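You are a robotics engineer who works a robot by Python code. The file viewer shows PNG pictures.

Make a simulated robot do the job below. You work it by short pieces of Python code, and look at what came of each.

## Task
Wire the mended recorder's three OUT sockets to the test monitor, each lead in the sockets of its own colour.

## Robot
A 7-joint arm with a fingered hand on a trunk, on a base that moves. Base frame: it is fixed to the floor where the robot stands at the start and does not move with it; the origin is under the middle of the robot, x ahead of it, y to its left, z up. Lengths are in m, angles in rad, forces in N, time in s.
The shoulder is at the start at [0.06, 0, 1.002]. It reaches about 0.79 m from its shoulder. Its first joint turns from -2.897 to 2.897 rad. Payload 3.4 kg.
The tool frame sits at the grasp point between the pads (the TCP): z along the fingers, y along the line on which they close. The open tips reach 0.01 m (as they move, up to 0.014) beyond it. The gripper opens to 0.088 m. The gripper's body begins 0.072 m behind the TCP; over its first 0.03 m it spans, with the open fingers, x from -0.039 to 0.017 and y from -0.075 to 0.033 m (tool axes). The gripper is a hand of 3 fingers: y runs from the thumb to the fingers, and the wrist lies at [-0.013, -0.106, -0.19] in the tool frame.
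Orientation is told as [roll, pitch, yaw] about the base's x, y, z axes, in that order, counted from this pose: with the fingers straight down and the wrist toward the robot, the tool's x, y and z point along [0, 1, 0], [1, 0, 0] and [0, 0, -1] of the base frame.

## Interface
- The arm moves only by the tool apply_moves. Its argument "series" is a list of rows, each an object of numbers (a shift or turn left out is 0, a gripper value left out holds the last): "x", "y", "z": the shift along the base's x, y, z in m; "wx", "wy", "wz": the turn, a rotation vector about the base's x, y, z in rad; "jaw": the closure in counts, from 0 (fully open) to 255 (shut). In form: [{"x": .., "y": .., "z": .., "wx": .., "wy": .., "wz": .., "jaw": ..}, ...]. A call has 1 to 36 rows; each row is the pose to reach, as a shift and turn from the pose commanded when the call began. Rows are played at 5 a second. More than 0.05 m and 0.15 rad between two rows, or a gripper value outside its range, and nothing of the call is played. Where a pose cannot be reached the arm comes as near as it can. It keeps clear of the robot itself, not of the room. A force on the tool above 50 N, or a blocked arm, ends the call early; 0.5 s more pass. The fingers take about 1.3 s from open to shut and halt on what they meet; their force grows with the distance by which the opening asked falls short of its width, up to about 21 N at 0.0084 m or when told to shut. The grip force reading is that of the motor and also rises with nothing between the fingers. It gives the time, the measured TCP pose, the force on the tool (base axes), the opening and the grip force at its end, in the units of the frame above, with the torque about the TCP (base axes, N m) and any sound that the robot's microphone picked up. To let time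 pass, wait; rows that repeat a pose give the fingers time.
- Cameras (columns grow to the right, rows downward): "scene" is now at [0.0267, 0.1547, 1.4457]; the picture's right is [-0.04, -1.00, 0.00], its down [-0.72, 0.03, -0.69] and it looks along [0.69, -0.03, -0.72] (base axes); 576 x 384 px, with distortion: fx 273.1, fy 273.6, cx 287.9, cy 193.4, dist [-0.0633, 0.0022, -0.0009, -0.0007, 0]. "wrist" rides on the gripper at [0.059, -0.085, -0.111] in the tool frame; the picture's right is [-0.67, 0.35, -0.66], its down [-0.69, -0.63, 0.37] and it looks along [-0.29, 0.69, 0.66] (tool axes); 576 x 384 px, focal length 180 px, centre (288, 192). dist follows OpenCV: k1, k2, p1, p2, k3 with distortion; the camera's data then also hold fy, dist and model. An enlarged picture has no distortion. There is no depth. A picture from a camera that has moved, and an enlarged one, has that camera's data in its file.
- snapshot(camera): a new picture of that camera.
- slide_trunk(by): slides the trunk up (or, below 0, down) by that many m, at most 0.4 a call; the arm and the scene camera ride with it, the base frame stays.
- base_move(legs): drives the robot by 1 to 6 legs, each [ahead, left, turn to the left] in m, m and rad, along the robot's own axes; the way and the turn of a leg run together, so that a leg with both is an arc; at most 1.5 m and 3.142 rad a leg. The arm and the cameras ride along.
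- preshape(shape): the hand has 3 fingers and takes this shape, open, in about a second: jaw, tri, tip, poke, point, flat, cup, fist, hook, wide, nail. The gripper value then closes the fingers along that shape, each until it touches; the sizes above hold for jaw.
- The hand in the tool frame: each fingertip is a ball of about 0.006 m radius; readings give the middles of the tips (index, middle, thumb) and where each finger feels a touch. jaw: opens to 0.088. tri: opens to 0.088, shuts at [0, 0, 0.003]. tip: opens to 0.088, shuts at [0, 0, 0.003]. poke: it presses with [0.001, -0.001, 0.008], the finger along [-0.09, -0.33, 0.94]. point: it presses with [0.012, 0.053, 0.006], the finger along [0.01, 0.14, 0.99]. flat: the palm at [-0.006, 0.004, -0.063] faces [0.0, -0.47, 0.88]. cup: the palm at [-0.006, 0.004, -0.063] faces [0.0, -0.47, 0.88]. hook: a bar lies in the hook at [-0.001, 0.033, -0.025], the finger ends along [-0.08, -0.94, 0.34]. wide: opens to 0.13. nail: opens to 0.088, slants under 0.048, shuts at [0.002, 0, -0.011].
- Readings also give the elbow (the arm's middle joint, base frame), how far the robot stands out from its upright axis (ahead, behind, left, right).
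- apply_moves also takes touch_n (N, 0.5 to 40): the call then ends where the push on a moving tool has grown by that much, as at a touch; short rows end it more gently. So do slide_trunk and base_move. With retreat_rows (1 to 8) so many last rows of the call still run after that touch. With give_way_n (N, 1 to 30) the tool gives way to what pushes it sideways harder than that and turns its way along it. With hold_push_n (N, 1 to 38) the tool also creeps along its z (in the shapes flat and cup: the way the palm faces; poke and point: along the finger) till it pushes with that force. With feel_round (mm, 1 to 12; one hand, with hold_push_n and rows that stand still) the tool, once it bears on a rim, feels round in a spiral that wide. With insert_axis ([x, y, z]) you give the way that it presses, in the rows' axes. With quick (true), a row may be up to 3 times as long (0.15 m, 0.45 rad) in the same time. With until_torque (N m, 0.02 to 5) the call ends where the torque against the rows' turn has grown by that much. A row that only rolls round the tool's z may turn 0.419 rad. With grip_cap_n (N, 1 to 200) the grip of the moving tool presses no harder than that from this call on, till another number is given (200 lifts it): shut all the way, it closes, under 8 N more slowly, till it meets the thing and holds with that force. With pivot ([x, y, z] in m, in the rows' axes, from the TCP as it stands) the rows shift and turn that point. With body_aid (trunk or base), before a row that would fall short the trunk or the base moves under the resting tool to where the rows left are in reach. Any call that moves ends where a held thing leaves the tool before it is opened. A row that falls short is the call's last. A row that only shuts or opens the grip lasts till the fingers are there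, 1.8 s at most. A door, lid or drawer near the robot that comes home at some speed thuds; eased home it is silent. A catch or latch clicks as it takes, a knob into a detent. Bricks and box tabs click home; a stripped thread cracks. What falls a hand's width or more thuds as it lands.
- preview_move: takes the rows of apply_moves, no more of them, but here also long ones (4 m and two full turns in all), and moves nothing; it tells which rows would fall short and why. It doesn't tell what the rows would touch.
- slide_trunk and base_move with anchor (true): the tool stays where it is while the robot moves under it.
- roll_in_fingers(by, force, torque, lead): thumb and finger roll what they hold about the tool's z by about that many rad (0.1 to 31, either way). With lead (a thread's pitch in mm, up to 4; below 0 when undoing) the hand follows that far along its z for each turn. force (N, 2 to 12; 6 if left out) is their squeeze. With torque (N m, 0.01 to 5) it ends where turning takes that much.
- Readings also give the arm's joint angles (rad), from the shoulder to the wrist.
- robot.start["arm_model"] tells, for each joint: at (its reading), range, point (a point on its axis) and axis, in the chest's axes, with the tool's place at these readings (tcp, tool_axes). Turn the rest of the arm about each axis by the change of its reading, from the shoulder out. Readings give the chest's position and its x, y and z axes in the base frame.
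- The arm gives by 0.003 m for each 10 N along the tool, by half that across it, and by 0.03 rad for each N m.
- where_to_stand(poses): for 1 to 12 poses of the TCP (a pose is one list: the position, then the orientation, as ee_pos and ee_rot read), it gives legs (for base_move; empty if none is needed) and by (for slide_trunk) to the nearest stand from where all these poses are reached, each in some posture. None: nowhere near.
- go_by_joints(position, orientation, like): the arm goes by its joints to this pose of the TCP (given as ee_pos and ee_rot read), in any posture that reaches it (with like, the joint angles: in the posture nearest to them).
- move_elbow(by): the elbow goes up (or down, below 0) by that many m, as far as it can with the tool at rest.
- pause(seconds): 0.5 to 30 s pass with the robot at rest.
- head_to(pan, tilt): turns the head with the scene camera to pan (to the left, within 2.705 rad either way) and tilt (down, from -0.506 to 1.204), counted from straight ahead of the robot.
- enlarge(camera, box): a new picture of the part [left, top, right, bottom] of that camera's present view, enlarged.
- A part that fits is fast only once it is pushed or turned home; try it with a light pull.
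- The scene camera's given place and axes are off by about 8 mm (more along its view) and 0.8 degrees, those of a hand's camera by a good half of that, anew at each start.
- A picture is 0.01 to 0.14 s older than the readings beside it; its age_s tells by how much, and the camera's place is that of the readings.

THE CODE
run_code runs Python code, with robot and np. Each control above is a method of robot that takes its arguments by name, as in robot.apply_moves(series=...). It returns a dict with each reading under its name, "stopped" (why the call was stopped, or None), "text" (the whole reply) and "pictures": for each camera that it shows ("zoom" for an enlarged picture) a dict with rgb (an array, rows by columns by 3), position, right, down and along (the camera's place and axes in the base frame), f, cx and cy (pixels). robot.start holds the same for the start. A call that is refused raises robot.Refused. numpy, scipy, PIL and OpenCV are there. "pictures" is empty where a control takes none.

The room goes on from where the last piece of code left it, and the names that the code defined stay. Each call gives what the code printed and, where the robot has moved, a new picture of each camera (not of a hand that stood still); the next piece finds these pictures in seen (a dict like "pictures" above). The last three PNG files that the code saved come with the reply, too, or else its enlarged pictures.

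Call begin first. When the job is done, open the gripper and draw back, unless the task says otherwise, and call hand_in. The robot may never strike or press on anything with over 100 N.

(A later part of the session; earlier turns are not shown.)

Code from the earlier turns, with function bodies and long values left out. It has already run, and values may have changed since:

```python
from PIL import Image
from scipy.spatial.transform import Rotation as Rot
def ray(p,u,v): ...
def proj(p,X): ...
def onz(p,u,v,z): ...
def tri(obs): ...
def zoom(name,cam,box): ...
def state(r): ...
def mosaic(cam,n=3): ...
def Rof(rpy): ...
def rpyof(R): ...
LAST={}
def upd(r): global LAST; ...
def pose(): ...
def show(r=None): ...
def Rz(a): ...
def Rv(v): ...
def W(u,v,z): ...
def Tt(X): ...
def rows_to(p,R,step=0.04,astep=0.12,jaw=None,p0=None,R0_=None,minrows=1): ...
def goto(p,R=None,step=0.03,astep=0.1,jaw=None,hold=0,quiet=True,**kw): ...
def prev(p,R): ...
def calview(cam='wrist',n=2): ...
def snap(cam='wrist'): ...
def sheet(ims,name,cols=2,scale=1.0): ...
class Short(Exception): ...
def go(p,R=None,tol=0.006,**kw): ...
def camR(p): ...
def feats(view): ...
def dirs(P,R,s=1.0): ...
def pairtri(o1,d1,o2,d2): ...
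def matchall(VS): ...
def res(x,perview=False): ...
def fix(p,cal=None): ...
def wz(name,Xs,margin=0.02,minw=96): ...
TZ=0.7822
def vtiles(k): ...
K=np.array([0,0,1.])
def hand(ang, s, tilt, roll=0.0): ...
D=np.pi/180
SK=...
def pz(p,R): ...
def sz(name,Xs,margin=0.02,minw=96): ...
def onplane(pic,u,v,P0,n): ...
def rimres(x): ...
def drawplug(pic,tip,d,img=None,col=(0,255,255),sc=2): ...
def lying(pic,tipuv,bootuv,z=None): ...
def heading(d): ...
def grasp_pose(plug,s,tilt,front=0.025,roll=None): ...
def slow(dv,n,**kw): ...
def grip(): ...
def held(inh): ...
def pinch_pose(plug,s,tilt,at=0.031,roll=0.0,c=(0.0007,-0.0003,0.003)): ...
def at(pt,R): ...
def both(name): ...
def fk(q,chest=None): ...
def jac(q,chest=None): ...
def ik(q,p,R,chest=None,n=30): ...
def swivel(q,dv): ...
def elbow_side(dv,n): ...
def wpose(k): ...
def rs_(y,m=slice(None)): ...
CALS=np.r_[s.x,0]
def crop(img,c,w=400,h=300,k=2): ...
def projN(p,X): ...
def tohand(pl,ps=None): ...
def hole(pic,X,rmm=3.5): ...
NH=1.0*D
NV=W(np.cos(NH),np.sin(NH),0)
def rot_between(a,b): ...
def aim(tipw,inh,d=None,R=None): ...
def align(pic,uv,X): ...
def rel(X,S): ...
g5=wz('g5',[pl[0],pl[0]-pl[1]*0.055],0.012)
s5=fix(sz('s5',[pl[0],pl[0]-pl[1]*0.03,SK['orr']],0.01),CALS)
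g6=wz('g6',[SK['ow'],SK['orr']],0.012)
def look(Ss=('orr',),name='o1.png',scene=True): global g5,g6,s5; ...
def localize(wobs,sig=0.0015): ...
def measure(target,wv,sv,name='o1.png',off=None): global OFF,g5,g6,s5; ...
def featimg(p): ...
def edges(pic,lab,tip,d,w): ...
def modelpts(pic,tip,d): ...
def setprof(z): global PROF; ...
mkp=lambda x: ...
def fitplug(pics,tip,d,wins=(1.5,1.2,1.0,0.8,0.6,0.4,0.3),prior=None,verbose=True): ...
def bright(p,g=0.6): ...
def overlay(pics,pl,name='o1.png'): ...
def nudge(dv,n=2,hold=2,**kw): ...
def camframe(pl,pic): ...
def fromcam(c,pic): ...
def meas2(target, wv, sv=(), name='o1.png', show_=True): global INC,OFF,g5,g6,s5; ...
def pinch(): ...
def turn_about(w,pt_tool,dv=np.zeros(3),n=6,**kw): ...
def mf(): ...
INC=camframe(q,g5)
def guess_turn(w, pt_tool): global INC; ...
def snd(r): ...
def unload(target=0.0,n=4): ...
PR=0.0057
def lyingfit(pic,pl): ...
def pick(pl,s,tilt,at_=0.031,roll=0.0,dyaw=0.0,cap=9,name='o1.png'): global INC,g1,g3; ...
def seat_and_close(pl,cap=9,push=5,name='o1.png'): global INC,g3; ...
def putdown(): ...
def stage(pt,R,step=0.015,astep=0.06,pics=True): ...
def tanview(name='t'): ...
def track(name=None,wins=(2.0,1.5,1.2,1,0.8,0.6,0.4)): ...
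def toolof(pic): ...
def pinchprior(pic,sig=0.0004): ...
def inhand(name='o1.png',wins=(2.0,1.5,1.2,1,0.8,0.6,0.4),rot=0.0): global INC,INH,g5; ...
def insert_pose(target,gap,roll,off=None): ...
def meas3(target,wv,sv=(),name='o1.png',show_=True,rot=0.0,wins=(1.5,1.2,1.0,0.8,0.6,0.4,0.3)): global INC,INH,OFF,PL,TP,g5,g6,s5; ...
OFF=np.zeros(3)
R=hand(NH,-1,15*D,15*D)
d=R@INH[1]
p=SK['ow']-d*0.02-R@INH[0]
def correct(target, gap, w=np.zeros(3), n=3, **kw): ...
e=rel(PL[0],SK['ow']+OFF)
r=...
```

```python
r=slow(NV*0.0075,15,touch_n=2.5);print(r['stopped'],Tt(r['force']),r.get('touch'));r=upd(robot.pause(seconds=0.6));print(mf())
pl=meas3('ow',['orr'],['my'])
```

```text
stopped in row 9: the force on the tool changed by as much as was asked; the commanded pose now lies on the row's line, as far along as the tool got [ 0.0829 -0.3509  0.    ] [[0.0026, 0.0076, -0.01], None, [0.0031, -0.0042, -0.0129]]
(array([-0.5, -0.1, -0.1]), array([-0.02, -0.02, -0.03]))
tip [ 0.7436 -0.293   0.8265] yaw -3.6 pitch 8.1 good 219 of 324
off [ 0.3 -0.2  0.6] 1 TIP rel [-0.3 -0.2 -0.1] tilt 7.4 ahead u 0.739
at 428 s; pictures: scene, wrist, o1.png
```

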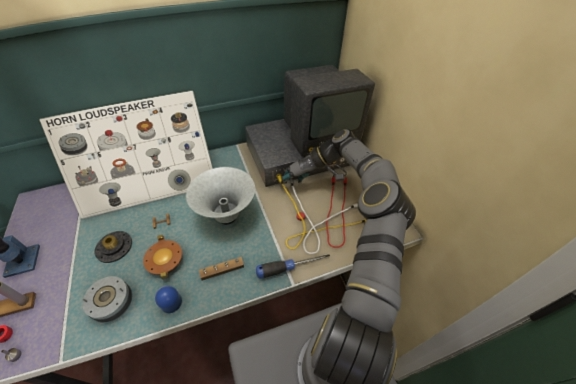

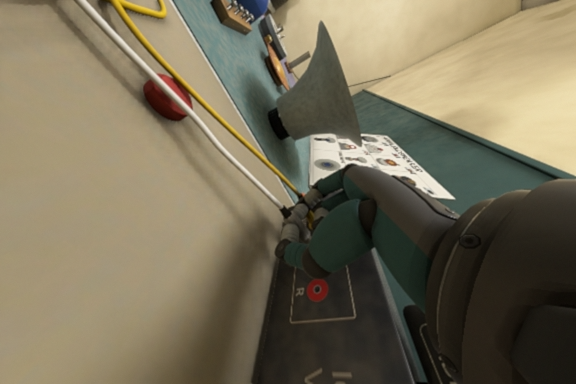

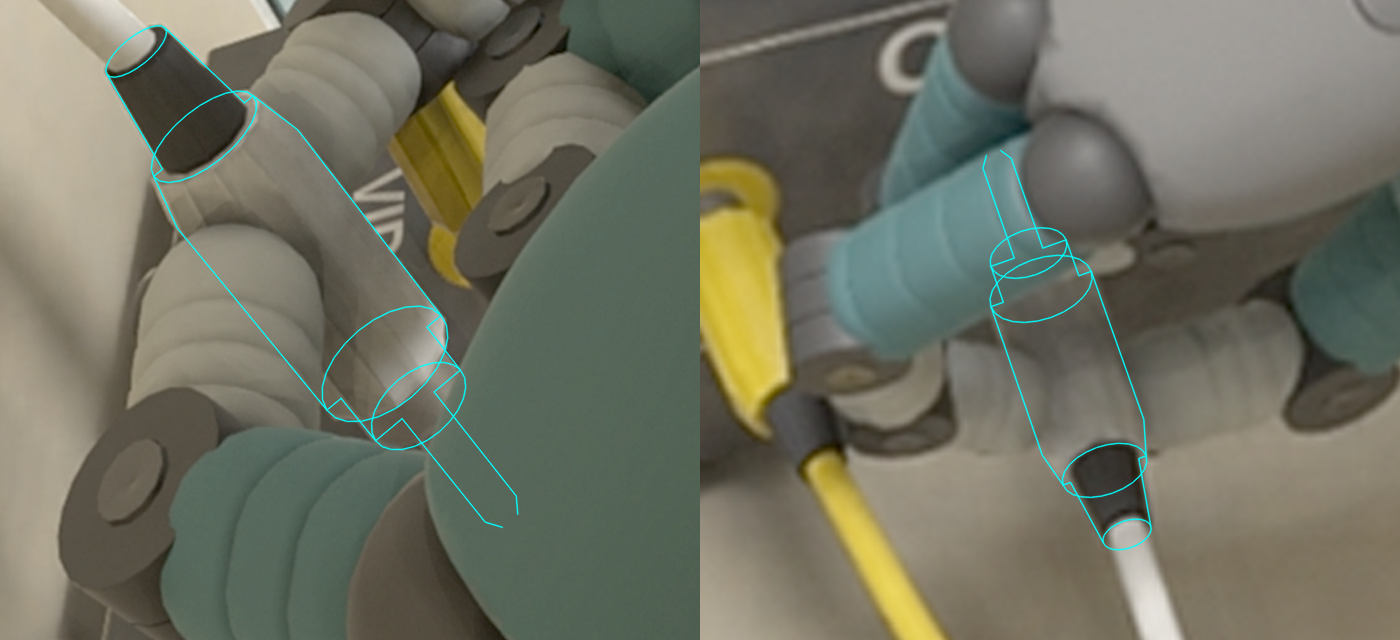

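```python
r=slow(NV*0.003,8,touch_n=4);print(r['stopped'],Tt(r['force']),r.get('touch'));r=upd(robot.pause(seconds=1));print(mf());grip()
pl=meas3('ow',['orr'],['my'])
```

```text
None [-1.9023 -1.9599  0.5   ] [[0.0035, 0.0076, -0.0108], None, [0.003, -0.0035, -0.0123]]
(array([-1.3, -2.2,  0.7]), array([ 0.07, -0.03,  0.05]))
w 0.0079 F 9.5 tips [[0.0025, 0.0104, -0.0115], [-0.0076, -0.0021, -0.0493], [0.0027, -0.0084, -0.012]] touch [[0.0031, 0.0069, -0.0109], None, [0.0028, -0.0038, -0.0116]]
scene poor 0.7
tip [ 0.7449 -0.2932  0.8258] yaw -5.4 pitch 10.9 good 104 of 165
off [-0.3 -0.4 -1.2] 1 TIP rel [ 1.7 -0.2  1. ] tilt 4.3 ahead u 0.741
at 431 s; pictures: scene, wrist, o1.png
```

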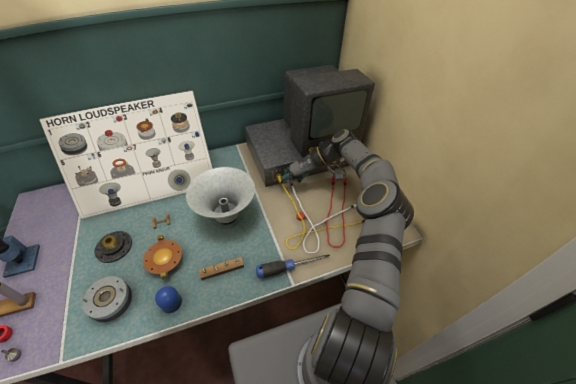

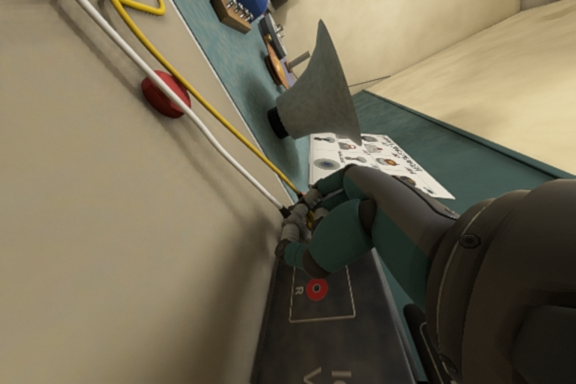

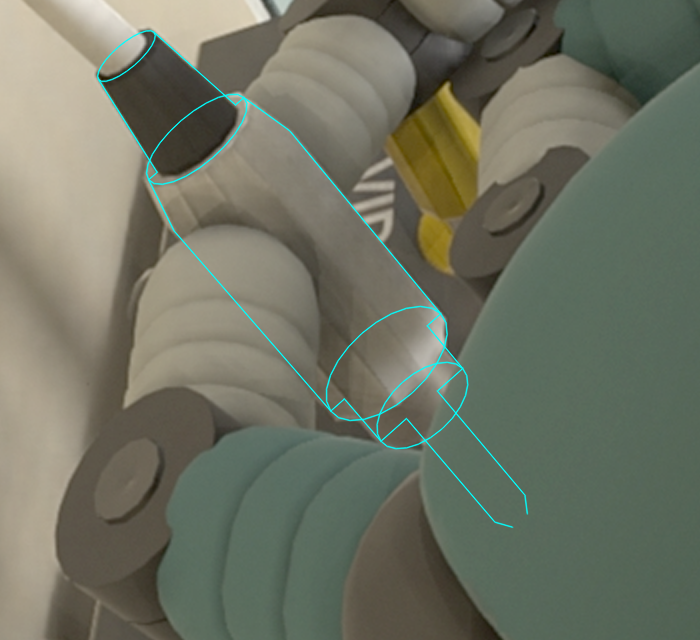

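```python
r=turn_about(PL[1]*10*D,INH[0],n=8);print(mf(),r['stopped']);grip()
pl=meas3('ow',['orr'],['my'])
```

```text
(array([-0.6, -0.9,  0.3]), array([ 0.03, -0.  , -0.03])) None
w 0.0079 F 8.7 tips [[0.0025, 0.0104, -0.0115], [-0.0076, -0.0021, -0.0493], [0.0027, -0.0084, -0.012]] touch [[0.0033, 0.0081, -0.0107], None, [0.0024, -0.0046, -0.0111]]
tip [ 0.7456 -0.2948  0.8269] yaw -7.1 pitch 10.7 good 170 of 324
off [ 0.8 -1.4 -0.3] 1 TIP rel [ 1.2 -0.9  1.2] tilt 3.8 ahead u 0.743
at 433 s; pictures: scene, wrist, o1.png
```

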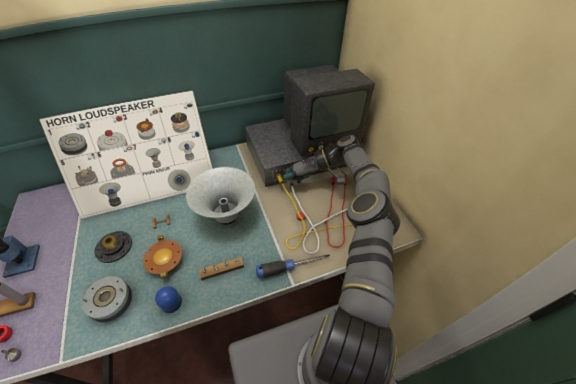

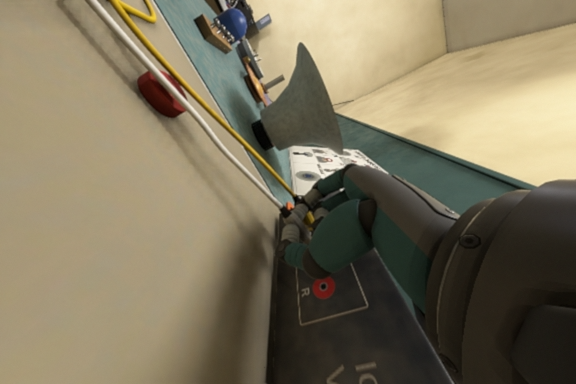

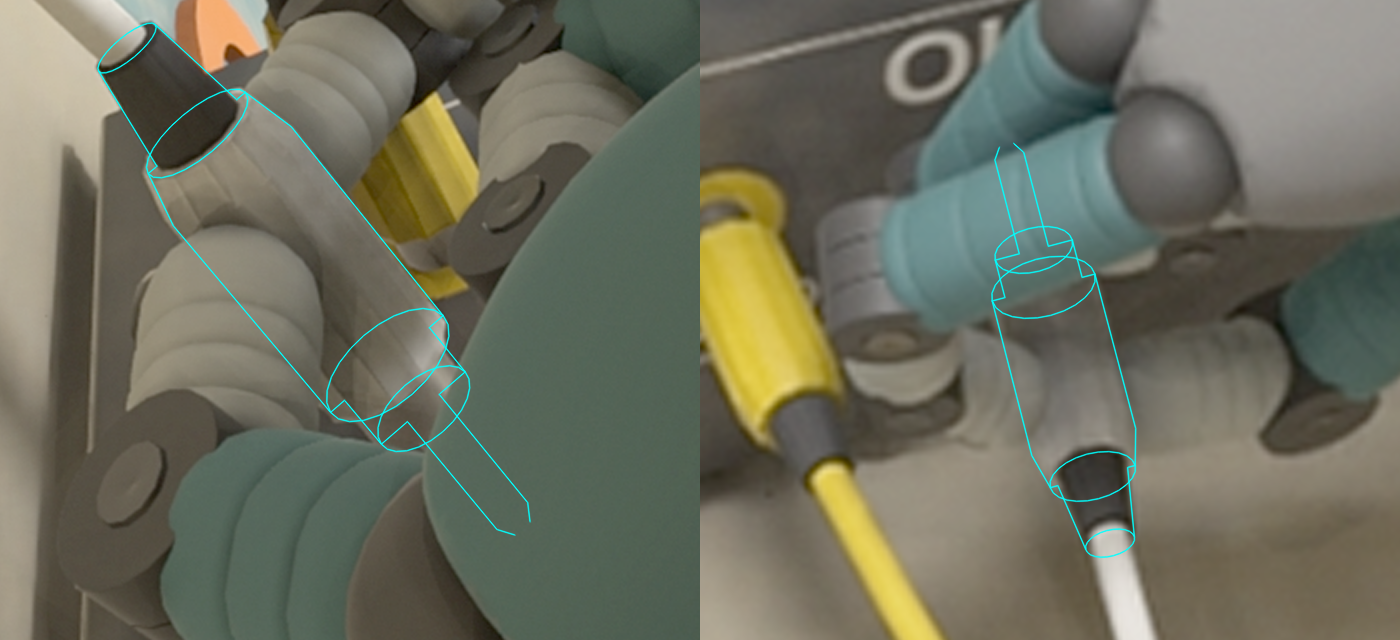

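```python
r=slow(-NV*0.035,10);print(mf())
PC=pinch()
stage(W(0.675,-0.335,TZ+0.022),hand(0,-1,8*D),step=0.006,pics=False)
r=slow(-K*0.018,16,touch_n=2.5);print(r['stopped'] is not None)
r=upd(robot.apply_moves(series=[dict(jaw=215),dict(jaw=200),dict(jaw=193),dict(jaw=193)]));grip()
r=slow(K*0.035,7)
w2=(W(0.707,-0.336,TZ+PR),W(1,0,0))
g1=wz('g1',[w2[0],w2[0]-w2[1]*0.055],0.02)
Image.fromarray(drawplug(bright(g1),*w2)).save('o1.png')
```

```text
(array([-0.1, -0.1,  0.1]), array([ 0.03,  0.01, -0.02]))
[ 0.6781 -0.3359  0.7927] [0.838, 1.201, 0.733, 0.976, -0.04, 1.278, -2.051] elbow [ 0.3747 -0.3639  1.0744] F 8.8 w 0.0078 [0.3 0.6 0.2]
True
w 0.024 F 3.9 tips [[0.0011, 0.0191, -0.0118], [-0.0077, -0.0035, -0.0401], [0.0023, -0.017, -0.0111]] touch [[0.0051, 0.0155, -0.0052], None, None]
at 444 s; pictures: scene, wrist, o1.png
```

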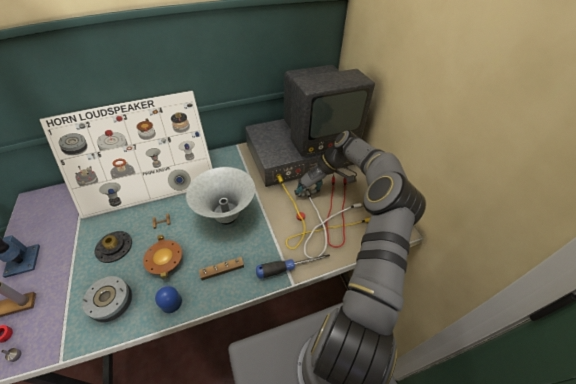

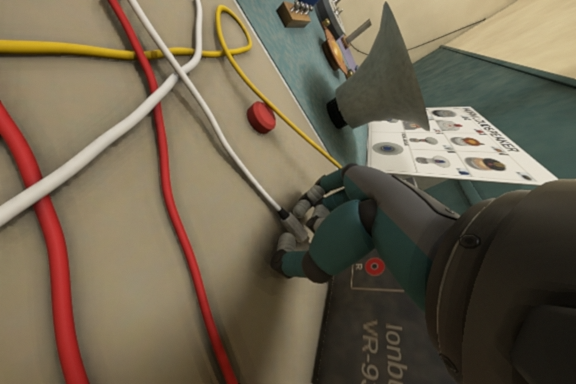

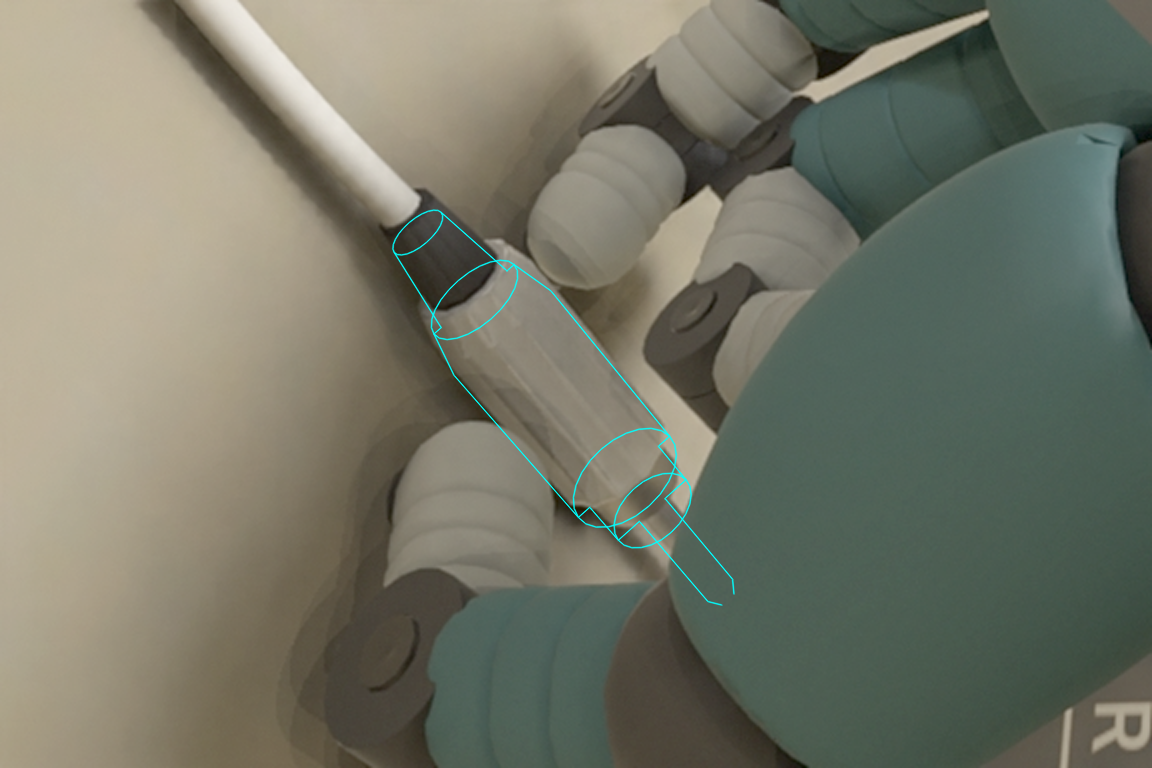

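```python
print(LAST['stopped'])
r=slow(K*0.03,6);print(r['stopped']);grip()
w2=(W(0.704,-0.336,TZ+PR),W(1,0,0))
g1=wz('g1',[w2[0],w2[0]-w2[1]*0.055],0.012)
w2=fitplug([g1],*w2,wins=(3,2.5,2,1.5,1,0.6,0.4),prior=lambda t,d:np.array([(t[2]-TZ-PR)/0.0003,d[2]/0.005]));overlay([g1],w2,'o2.png')
pl=pick(w2,-1,22*D,at_=0.032)
```

```text
stopped in row 2: the held thing left the tool; the commanded pose is now the measured one
None
w 0.0202 F 0.1 tips [[0.0019, 0.0173, -0.0098], [-0.0072, -0.0031, -0.0397], [0.0023, -0.017, -0.0111]] touch None
tip [ 0.704  -0.3359  0.7917] yaw 1.8 pitch -2.1 good 111 of 166
tip [ 0.7043 -0.3363  0.7903] yaw 0.4 pitch -0.3 good 139 of 166
stands out [0.557, 0.28, 0.272, 0.314]
touch at [-0.0013  0.0009  0.    ] None True stands out [0.556, 0.28, 0.272, 0.31]
[-0.0015  0.0011  0.0001] [0.2, 0.9, 2.3]
w 0.0214 F 0.1 tips [[0.002, 0.0176, -0.0098], [-0.0072, -0.0031, -0.0397], [0.0022, -0.0181, -0.0114]] touch [[0.0052, 0.0139, -0.0038], None, None]
[-0.0014  0.0015  0.0001] [0.1, 1.3, 3.0]
w 0.0075 F 5.2 tips [[0.0021, 0.0087, -0.0112], [-0.0064, -0.0037, -0.045], [0.0025, -0.0108, -0.0116]] touch [[0.0038, 0.0035, -0.0075], None, [0.0016, -0.006, -0.0106]]
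tip [ 0.7032 -0.3348  0.7891] yaw 1.1 pitch -0.1 good 93 of 164
w 0.0068 F 2.9 tips [[0.0028, 0.0087, -0.0105], [-0.0064, -0.0037, -0.045], [0.0014, -0.0119, -0.012]] touch [[0.0035, 0.0044, -0.0095], None, [0.0023, -0.0072, -0.0106]]
w 0.0067 F 4.3 tips [[0.0028, 0.0087, -0.0105], [-0.0073, -0.0029, -0.0459], [0.0014, -0.0119, -0.012]] touch [[0.0024, 0.0049, -0.0094], None, [0.0018, -0.0068, -0.0103]]
tip [ 0.7041 -0.3337  0.802 ] yaw 1.1 pitch -0.3 good 99 of 165
in hand (array([-0.031 , -0.0015,  0.003 ]), array([-0.9246,  0.0142,  0.3807])) tilt 22.4 pinch at 0.036 off axis [-0.0002  0.0004 -0.0006]
at 457 s; pictures: scene, wrist, o2.png, o1.png
```

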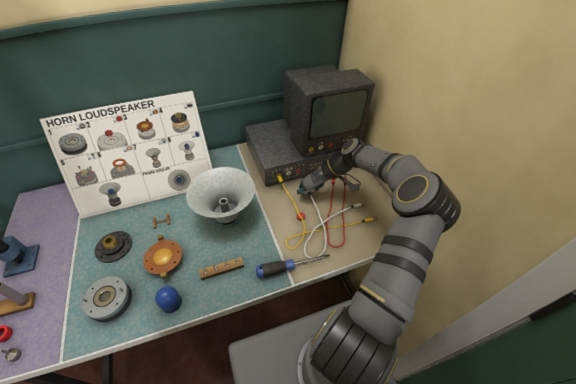

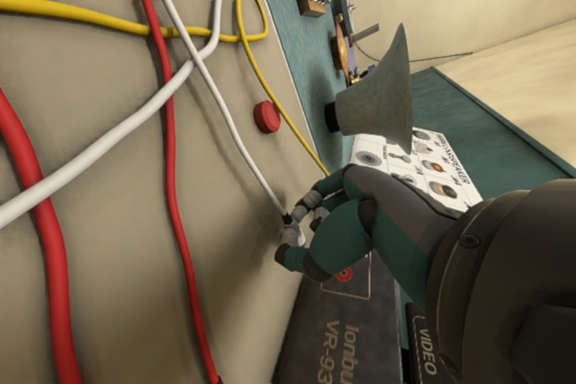

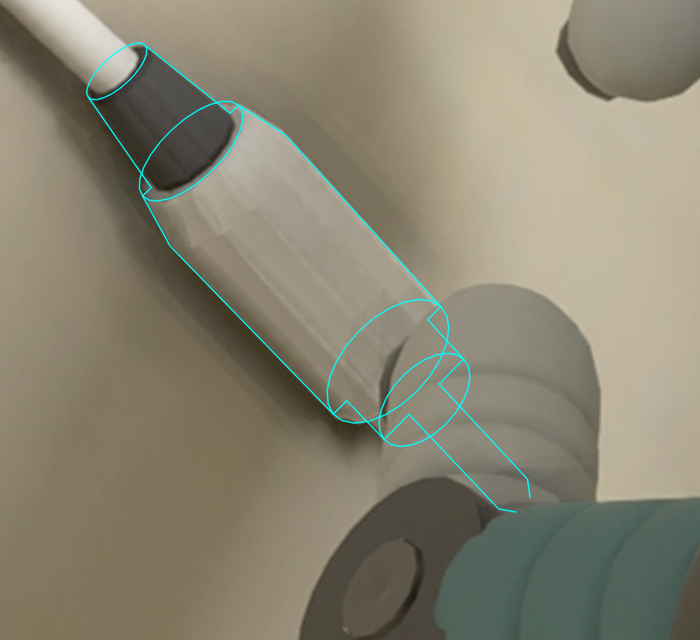

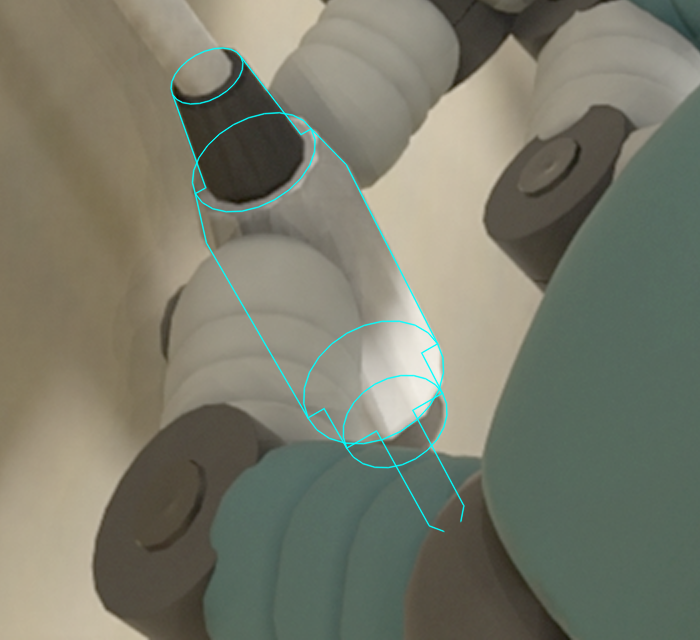

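```python
r=slow(K*0.02,4);pl=inhand(None)
OFF=np.zeros(3)
p,R=insert_pose('ow',0.04,22*D);pz(p,R)
go(p,R,step=0.006,astep=0.04,hold=2,touch_n=4)
pl=meas3('ow',['ow','orr'],['ow','my'],name='o1.png');grip()
r=correct('ow',0.012,Rot.from_matrix(rot_between(PL[1],NV)).as_rotvec(),touch_n=3);print(r['stopped'],mf())
pl=meas3('ow',['ow','orr'],['my'],name='o2.png')
```

```text
tip [ 0.7049 -0.3363  0.8223] yaw 1.2 pitch 1.5 good 97 of 165
in hand (array([-0.0314, -0.0014,  0.0019]), array([-0.9353,  0.0178,  0.3533])) tilt 20.7 pinch at 0.036 off axis [-0.0002  0.0004 -0.0005]
wrist [ 0.6194 -0.4552  0.9478] cam [ 0.5794 -0.3985  0.8638]
every row is in reach
fingertips at the last pose, as now bent (base frame): [[0.725, -0.033, 0.83], [0.73, -0.057, 0.86], [0.732, -0.051, 0.824]]
ow poor 0.29
tip [ 0.7037 -0.2919  0.8258] yaw 1.2 pitch 0.6 good 159 of 324
off [ 0.2 -0.2  0.5] 1 TIP rel [-39.9   1.6  -0.7] tilt 20.5 ahead u 0.687
w 0.0064 F 4.0 tips [[0.0028, 0.0087, -0.0105], [-0.0073, -0.0029, -0.0459], [0.0015, -0.0125, -0.0112]] touch [[0.0035, 0.0041, -0.0098], None, [0.0014, -0.0067, -0.0108]]
None (array([ 0.5, -0.3,  0. ]), array([ 0.06, -0.01, -0.01]))
ow poor -0.02
tip [ 0.7323 -0.2943  0.827 ] yaw 1.3 pitch 0.3 good 167 of 324
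off [ 0.4 -0.6  0.3] 1 TIP rel [-11.6  -0.9   0.7] tilt 20.5 ahead u 0.715
at 463 s; pictures: scene, wrist, o1.png, o2.png
```

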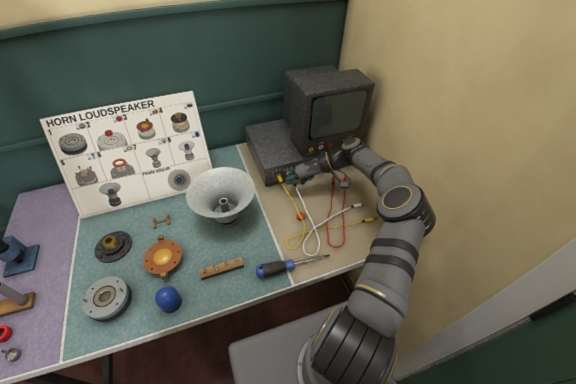

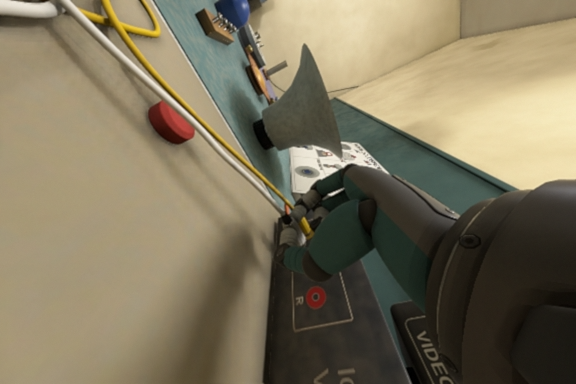

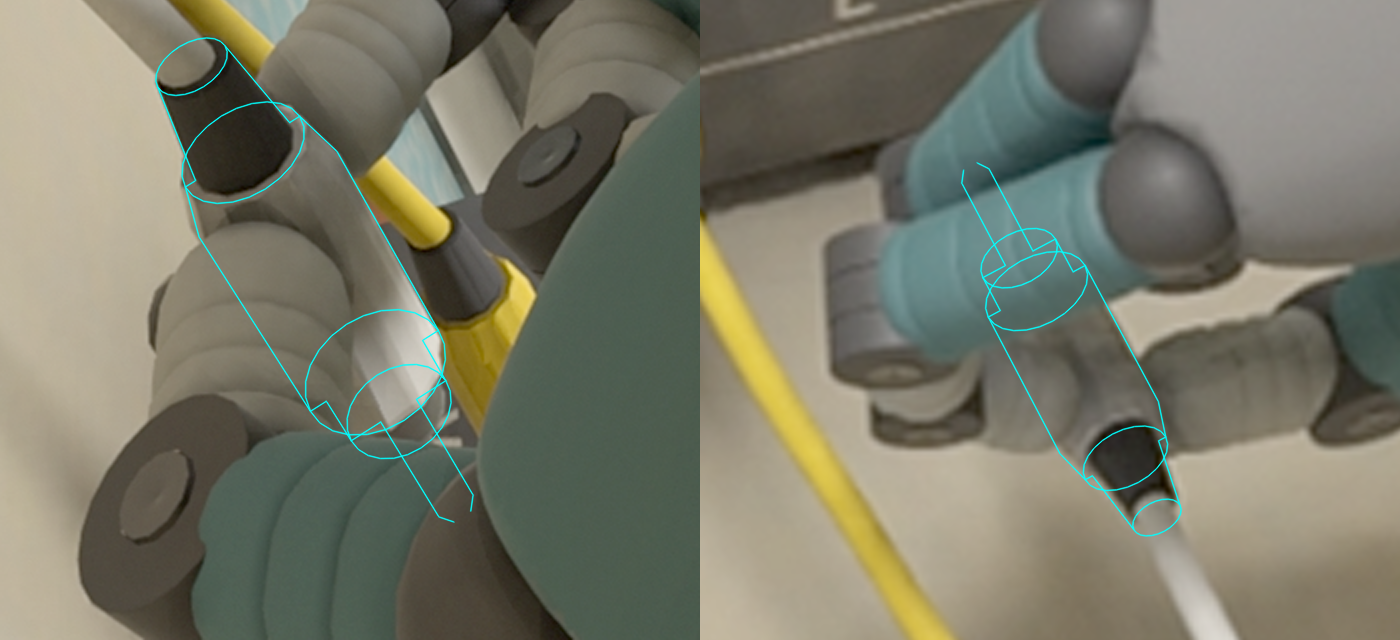

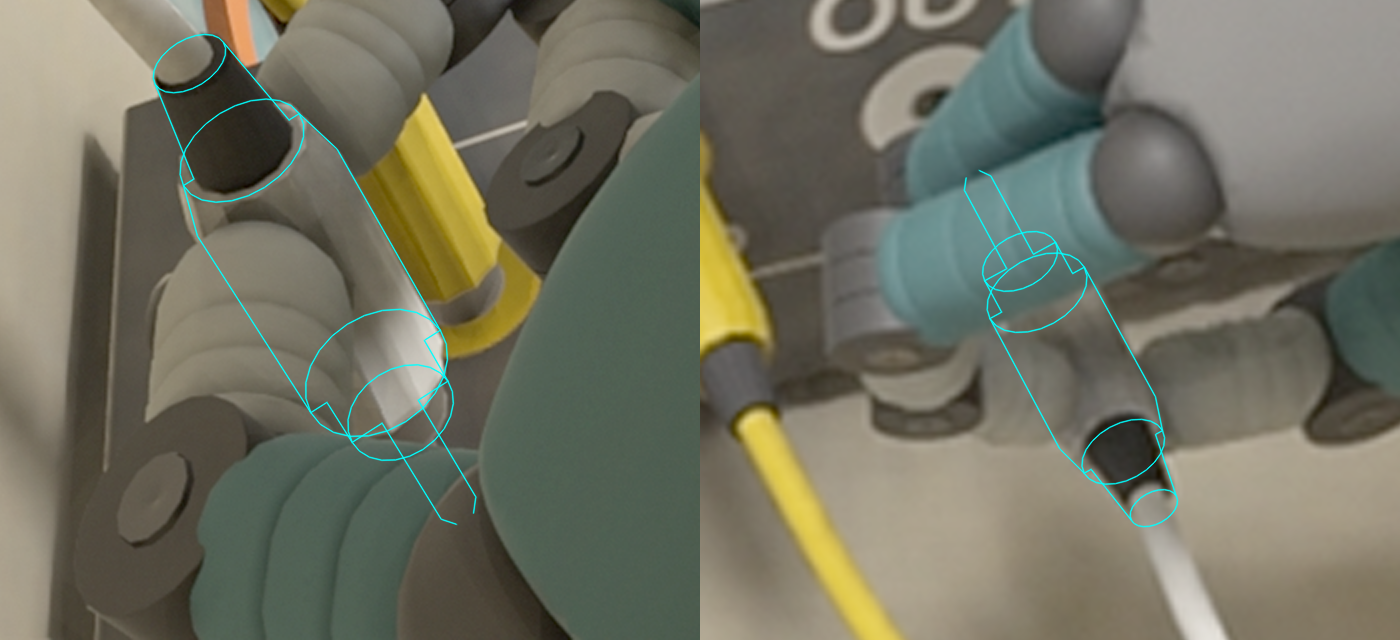

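```python
def approach(target,wv,sv,depth=0.005,tol=0.45):
    for k in range(4):
        r=correct(target,0.0025,touch_n=3)
        if r['stopped']: print(r['stopped'],mf())
        meas3(target,wv,sv,name='o1.png')
        e=rel(PL[0],SK[target]+OFF)
        if np.hypot(e[1],e[2])<tol: break
    dv=SK[target]+OFF+NV*depth-PL[0]
    r=slow(dv,16,touch_n=2.5);print(r['stopped'] is not None,Tt(r['force']));r=upd(robot.pause(seconds=0.8));print(mf());grip()
    meas3(target,wv,sv,name='o2.png')
approach('ow',['orr'],['my'])
```

```text
tip [ 0.7404 -0.2926  0.8255] yaw 1.3 pitch 0.1 good 169 of 324
off [-0.2 -0.2 -0.9] 1 TIP rel [-2.9  0.2  0.4] tilt 20.5 ahead u 0.723
True [-1.0419  0.0673  0.2   ]
(array([-0.5, -0.1, -0. ]), array([ 0.04, -0.04, -0.01]))
w 0.0067 F 4.0 tips [[0.0037, 0.008, -0.0109], [-0.0061, -0.0033, -0.0466], [0.0019, -0.0128, -0.0117]] touch [[0.0022, 0.0035, -0.0099], None, [0.0018, -0.0068, -0.0104]]
tip [ 0.7478 -0.2949  0.8276] yaw -0.0 pitch 2.2 good 181 of 324
off [ 1.  -1.7  0.4] 1 TIP rel [ 3.3 -0.6  1.3] tilt 18.1 ahead u 0.73
at 469 s; pictures: scene, wrist, o1.png, o2.png
```

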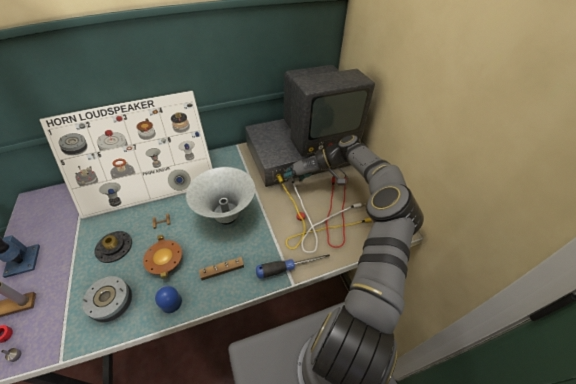

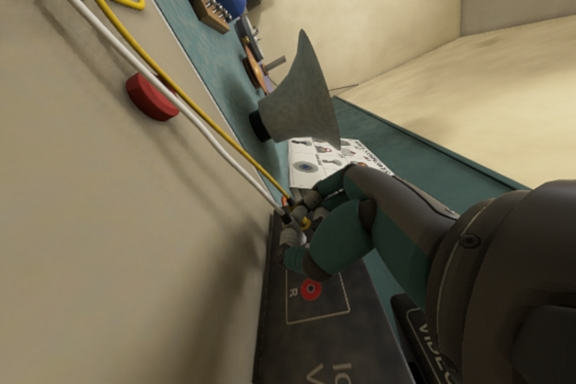

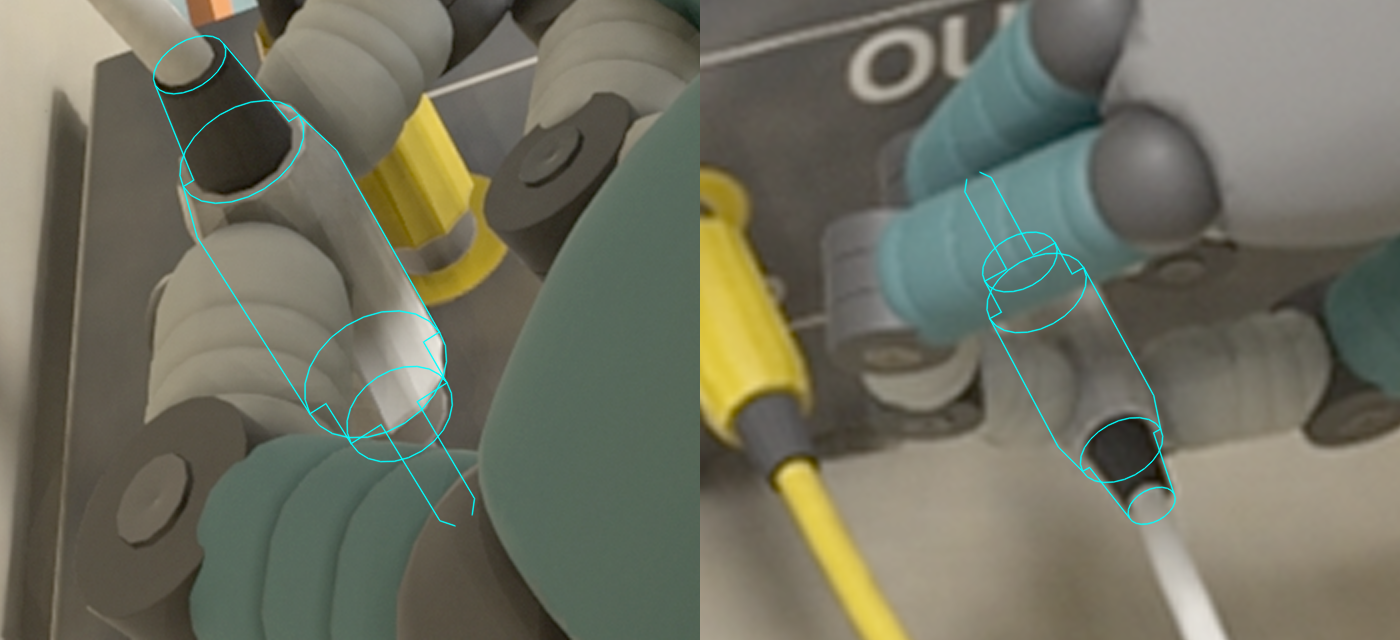

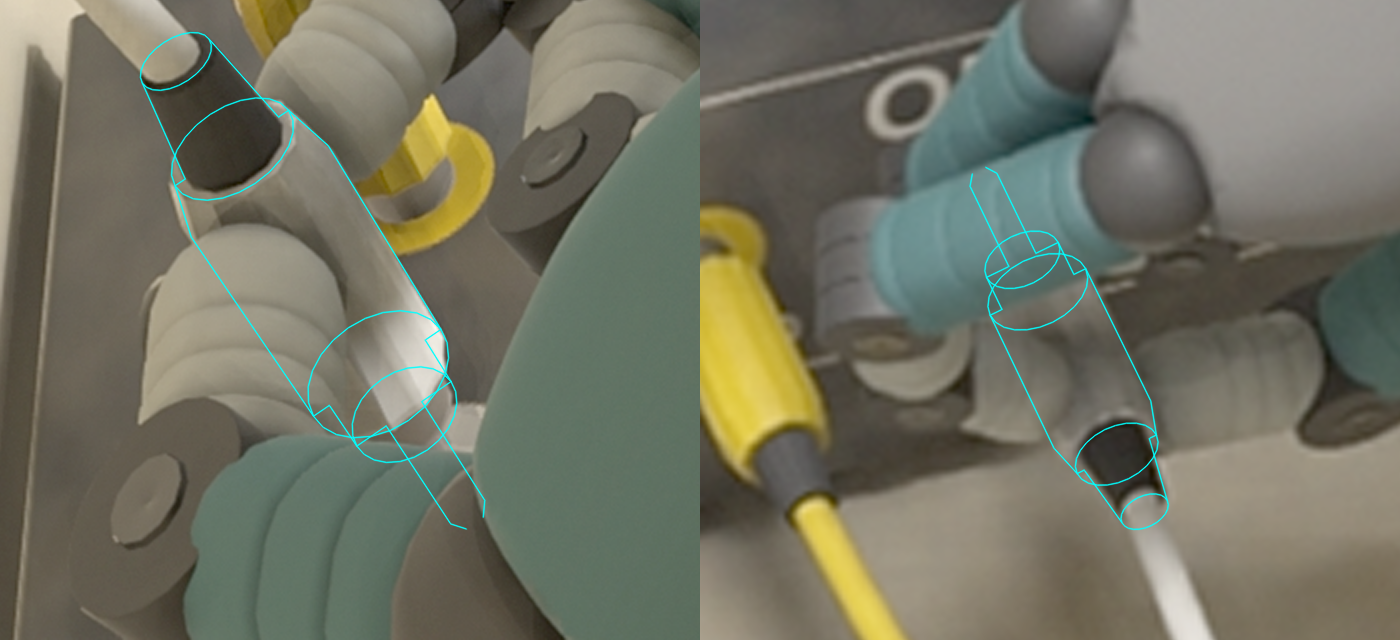

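```python
def lineup():
    # shift the pinch onto the line through the pin tip along the socket axis
    e=PL[1]-NV*(PL[1]@NV);return e*0.034
r=slow(lineup()+NV*0.005,12,touch_n=6);print(r['stopped'] is not None,Tt(r['force']),snd(r));r=upd(robot.pause(seconds=0.6));print(mf());grip()
pl=meas3('ow',['orr'],['my']);print('pinch at',-(pinch()-INH[0])@INH[1])
```

```text
False [-3.2866 -0.805   0.4   ] []
(array([-2.9, -0.2,  0. ]), array([-0.  , -0.03,  0.01]))
w 0.0068 F 9.5 tips [[0.0037, 0.008, -0.0109], [-0.0071, -0.002, -0.0493], [0.0036, -0.0109, -0.0123]] touch [[0.0018, 0.0045, -0.0097], None, [0.0019, -0.0081, -0.0104]]
tip [ 0.7503 -0.2948  0.8257] yaw -0.7 pitch -2.1 good 177 of 324
off [ 0.5 -1.7 -1.4] 1 TIP rel [ 6.2 -0.6  1.1] tilt 21.8 ahead u 0.734
pinch at 0.03632026388027365
at 472 s; pictures: scene, wrist, o1.png
```

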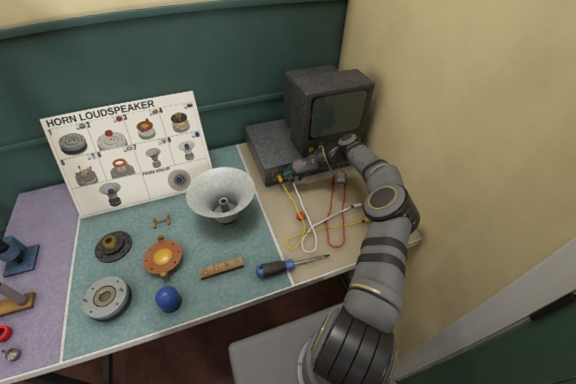

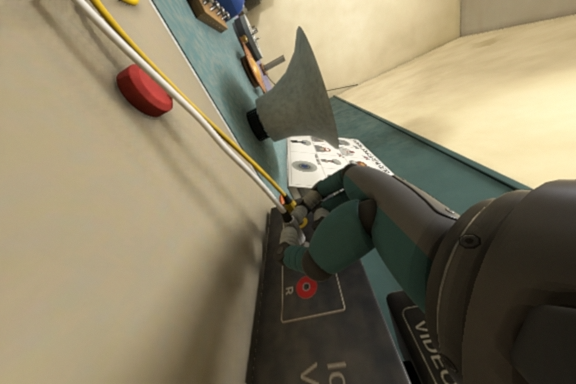

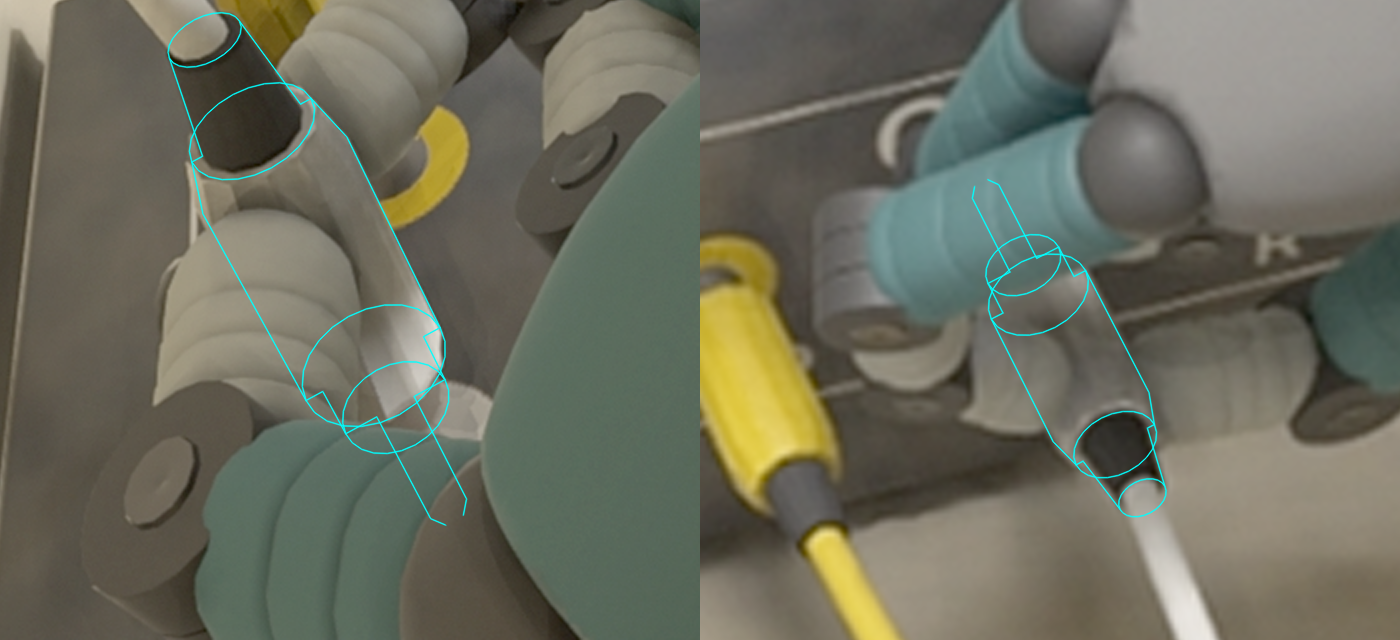

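```python
r=upd(robot.apply_moves(series=[dict(jaw=255)]*3,grip_cap_n=13));print(mf());grip()
r=slow(lineup()*0.6+NV*0.0095,18,touch_n=13);print(r['stopped'] is not None,Tt(r['force']),snd(r));r=upd(robot.pause(seconds=0.6));print(mf(),snd(r));grip()
pl=meas3('ow',['orr'],['my']);print('pinch at',-(pinch()-INH[0])@INH[1])
```

```text
(array([-2.6, -0.5, -0.1]), array([0.  , 0.  , 0.01]))
w 0.0063 F 12.2 tips [[0.0034, 0.007, -0.0103], [-0.0071, -0.002, -0.0493], [0.0036, -0.0109, -0.0123]] touch [[0.0025, 0.0041, -0.0105], None, [0.0016, -0.0061, -0.0103]]
False [-11.3186   0.2612   0.4   ] []
(array([-11.5,   0.3,  -0.2]), array([ 0.04, -0.07,  0.01])) []
w 0.006 F 13.2 tips [[0.0038, 0.0084, -0.0098], [-0.0071, -0.002, -0.0493], [0.004, -0.0106, -0.0121]] touch [[0.0014, 0.0035, -0.0074], None, [0.0041, -0.0075, -0.0105]]
orr poor 0.7
tip [ 0.757  -0.2951  0.8266] yaw 0.3 pitch -0.5 good 121 of 324
off [ 0.5 -1.7 -1.4] 0 TIP rel [13.  -1.1  2. ] tilt 20.8 ahead u 0.742
pinch at 0.03529493584498023
at 478 s; pictures: scene, wrist, o1.png
```

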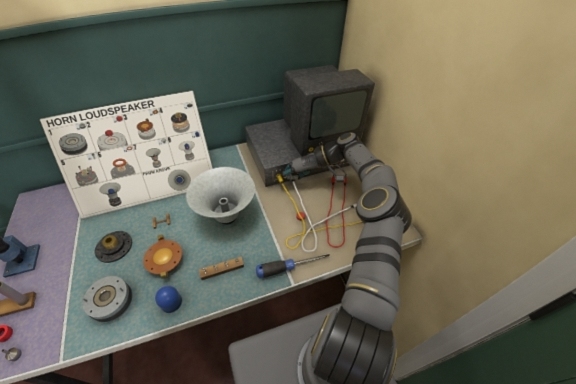

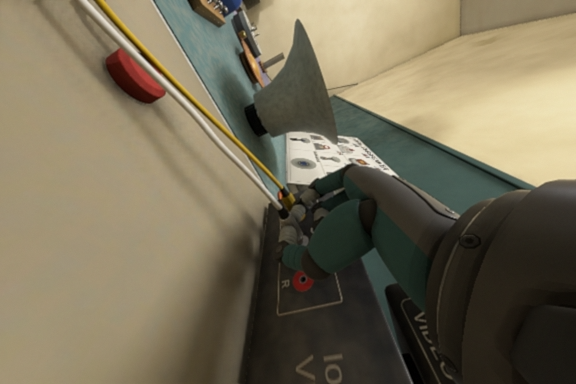

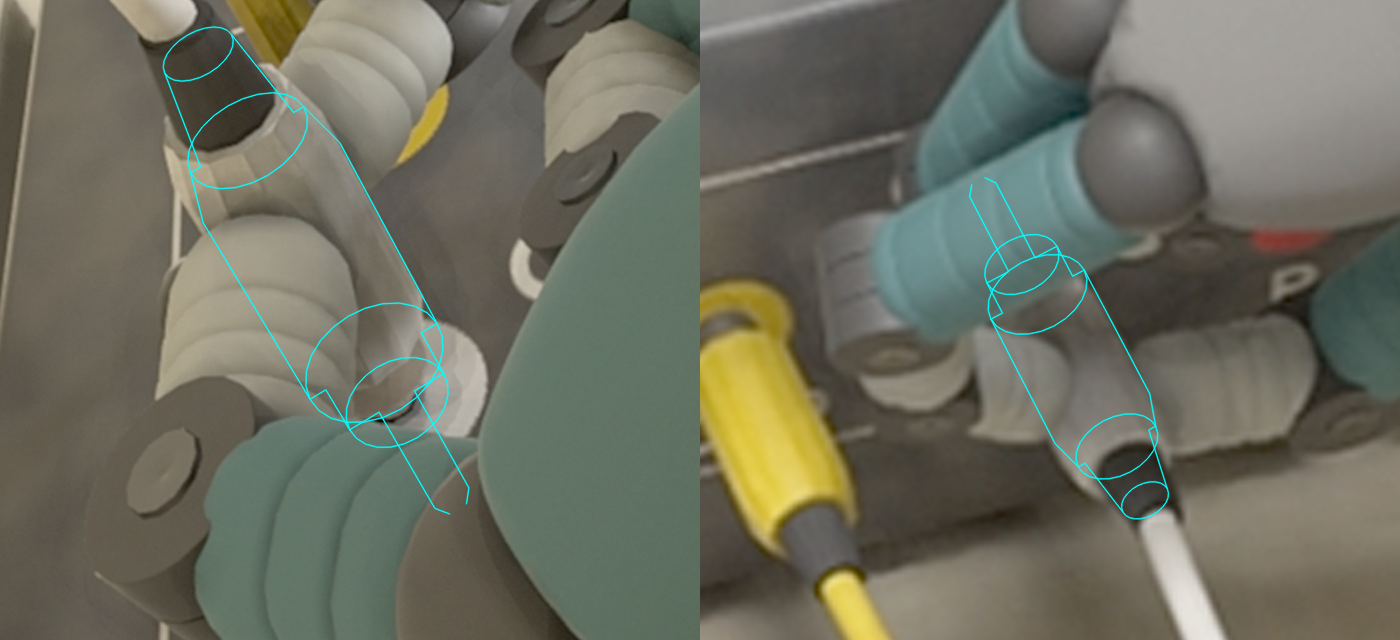

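```python
def slipguess(s):
    global INC
    INC=(INC[0]-INC[1]*s,INC[1])
slipguess(0.0035)
r=nudge(-NV*0.0015);print(mf())
r=turn_about(-pose()[1][:,1]*5*D,pinch());print(mf())
r=upd(robot.apply_moves(series=[dict(jaw=255)]*3,grip_cap_n=18));print(mf());grip()
pl=meas3('ow',['orr'],['my'],rot=5*D,name='o1.png')
r=slow(NV*0.006,12,touch_n=14);print(r['stopped'] is not None,Tt(r['force']),snd(r));r=upd(robot.pause(seconds=0.6));print(mf(),snd(r));grip()
pl=meas3('ow',['orr'],['my'],name='o2.png',wins=(2.5,2,1.5,1,0.6,0.4));print('pinch at',-(pinch()-INH[0])@INH[1])
```

```text
(array([-8.5,  0.2,  0.9]), array([ 0.01, -0.09, -0.02]))
(array([-3.5,  0.7, -0.1]), array([-0.04,  0.01,  0.03]))
(array([-4.7,  1.6, -0.8]), array([-0.04, -0.03,  0.01]))
w 0.0053 F 18.0 tips [[0.0038, 0.0084, -0.0098], [-0.0071, -0.002, -0.0493], [0.0029, -0.0111, -0.0117]] touch [[0.0006, 0.0038, -0.0068], None, [0.0034, -0.0072, -0.0105]]
tip [ 0.7532 -0.2951  0.8261] yaw 1.4 pitch 1.0 good 165 of 324
off [ 0.7 -2.1 -1.8] 1 TIP rel [ 8.9 -0.6  1.8] tilt 24.6 ahead u 0.739
False [-10.0568   1.0723  -2.    ] ['heard: snap']
(array([-10.8,   1.5,  -2.4]), array([ 0.01, -0.05, -0.03])) []
w 0.0061 F 17.9 tips [[0.0043, 0.0086, -0.0109], [-0.0071, -0.002, -0.0493], [0.0044, -0.011, -0.0117]] touch [[0.0012, 0.0033, -0.0085], None, [0.0034, -0.007, -0.0097]]
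tip [ 0.7578 -0.2949  0.8261] yaw 0.7 pitch -1.0 good 181 of 324
off [ 1.  -2.2 -1. ] 1 TIP rel [13.3 -0.4  1.1] tilt 26.1 ahead u 0.743
pinch at 0.03191806885118662
at 484 s; pictures: scene, wrist, o1.png, o2.png
```

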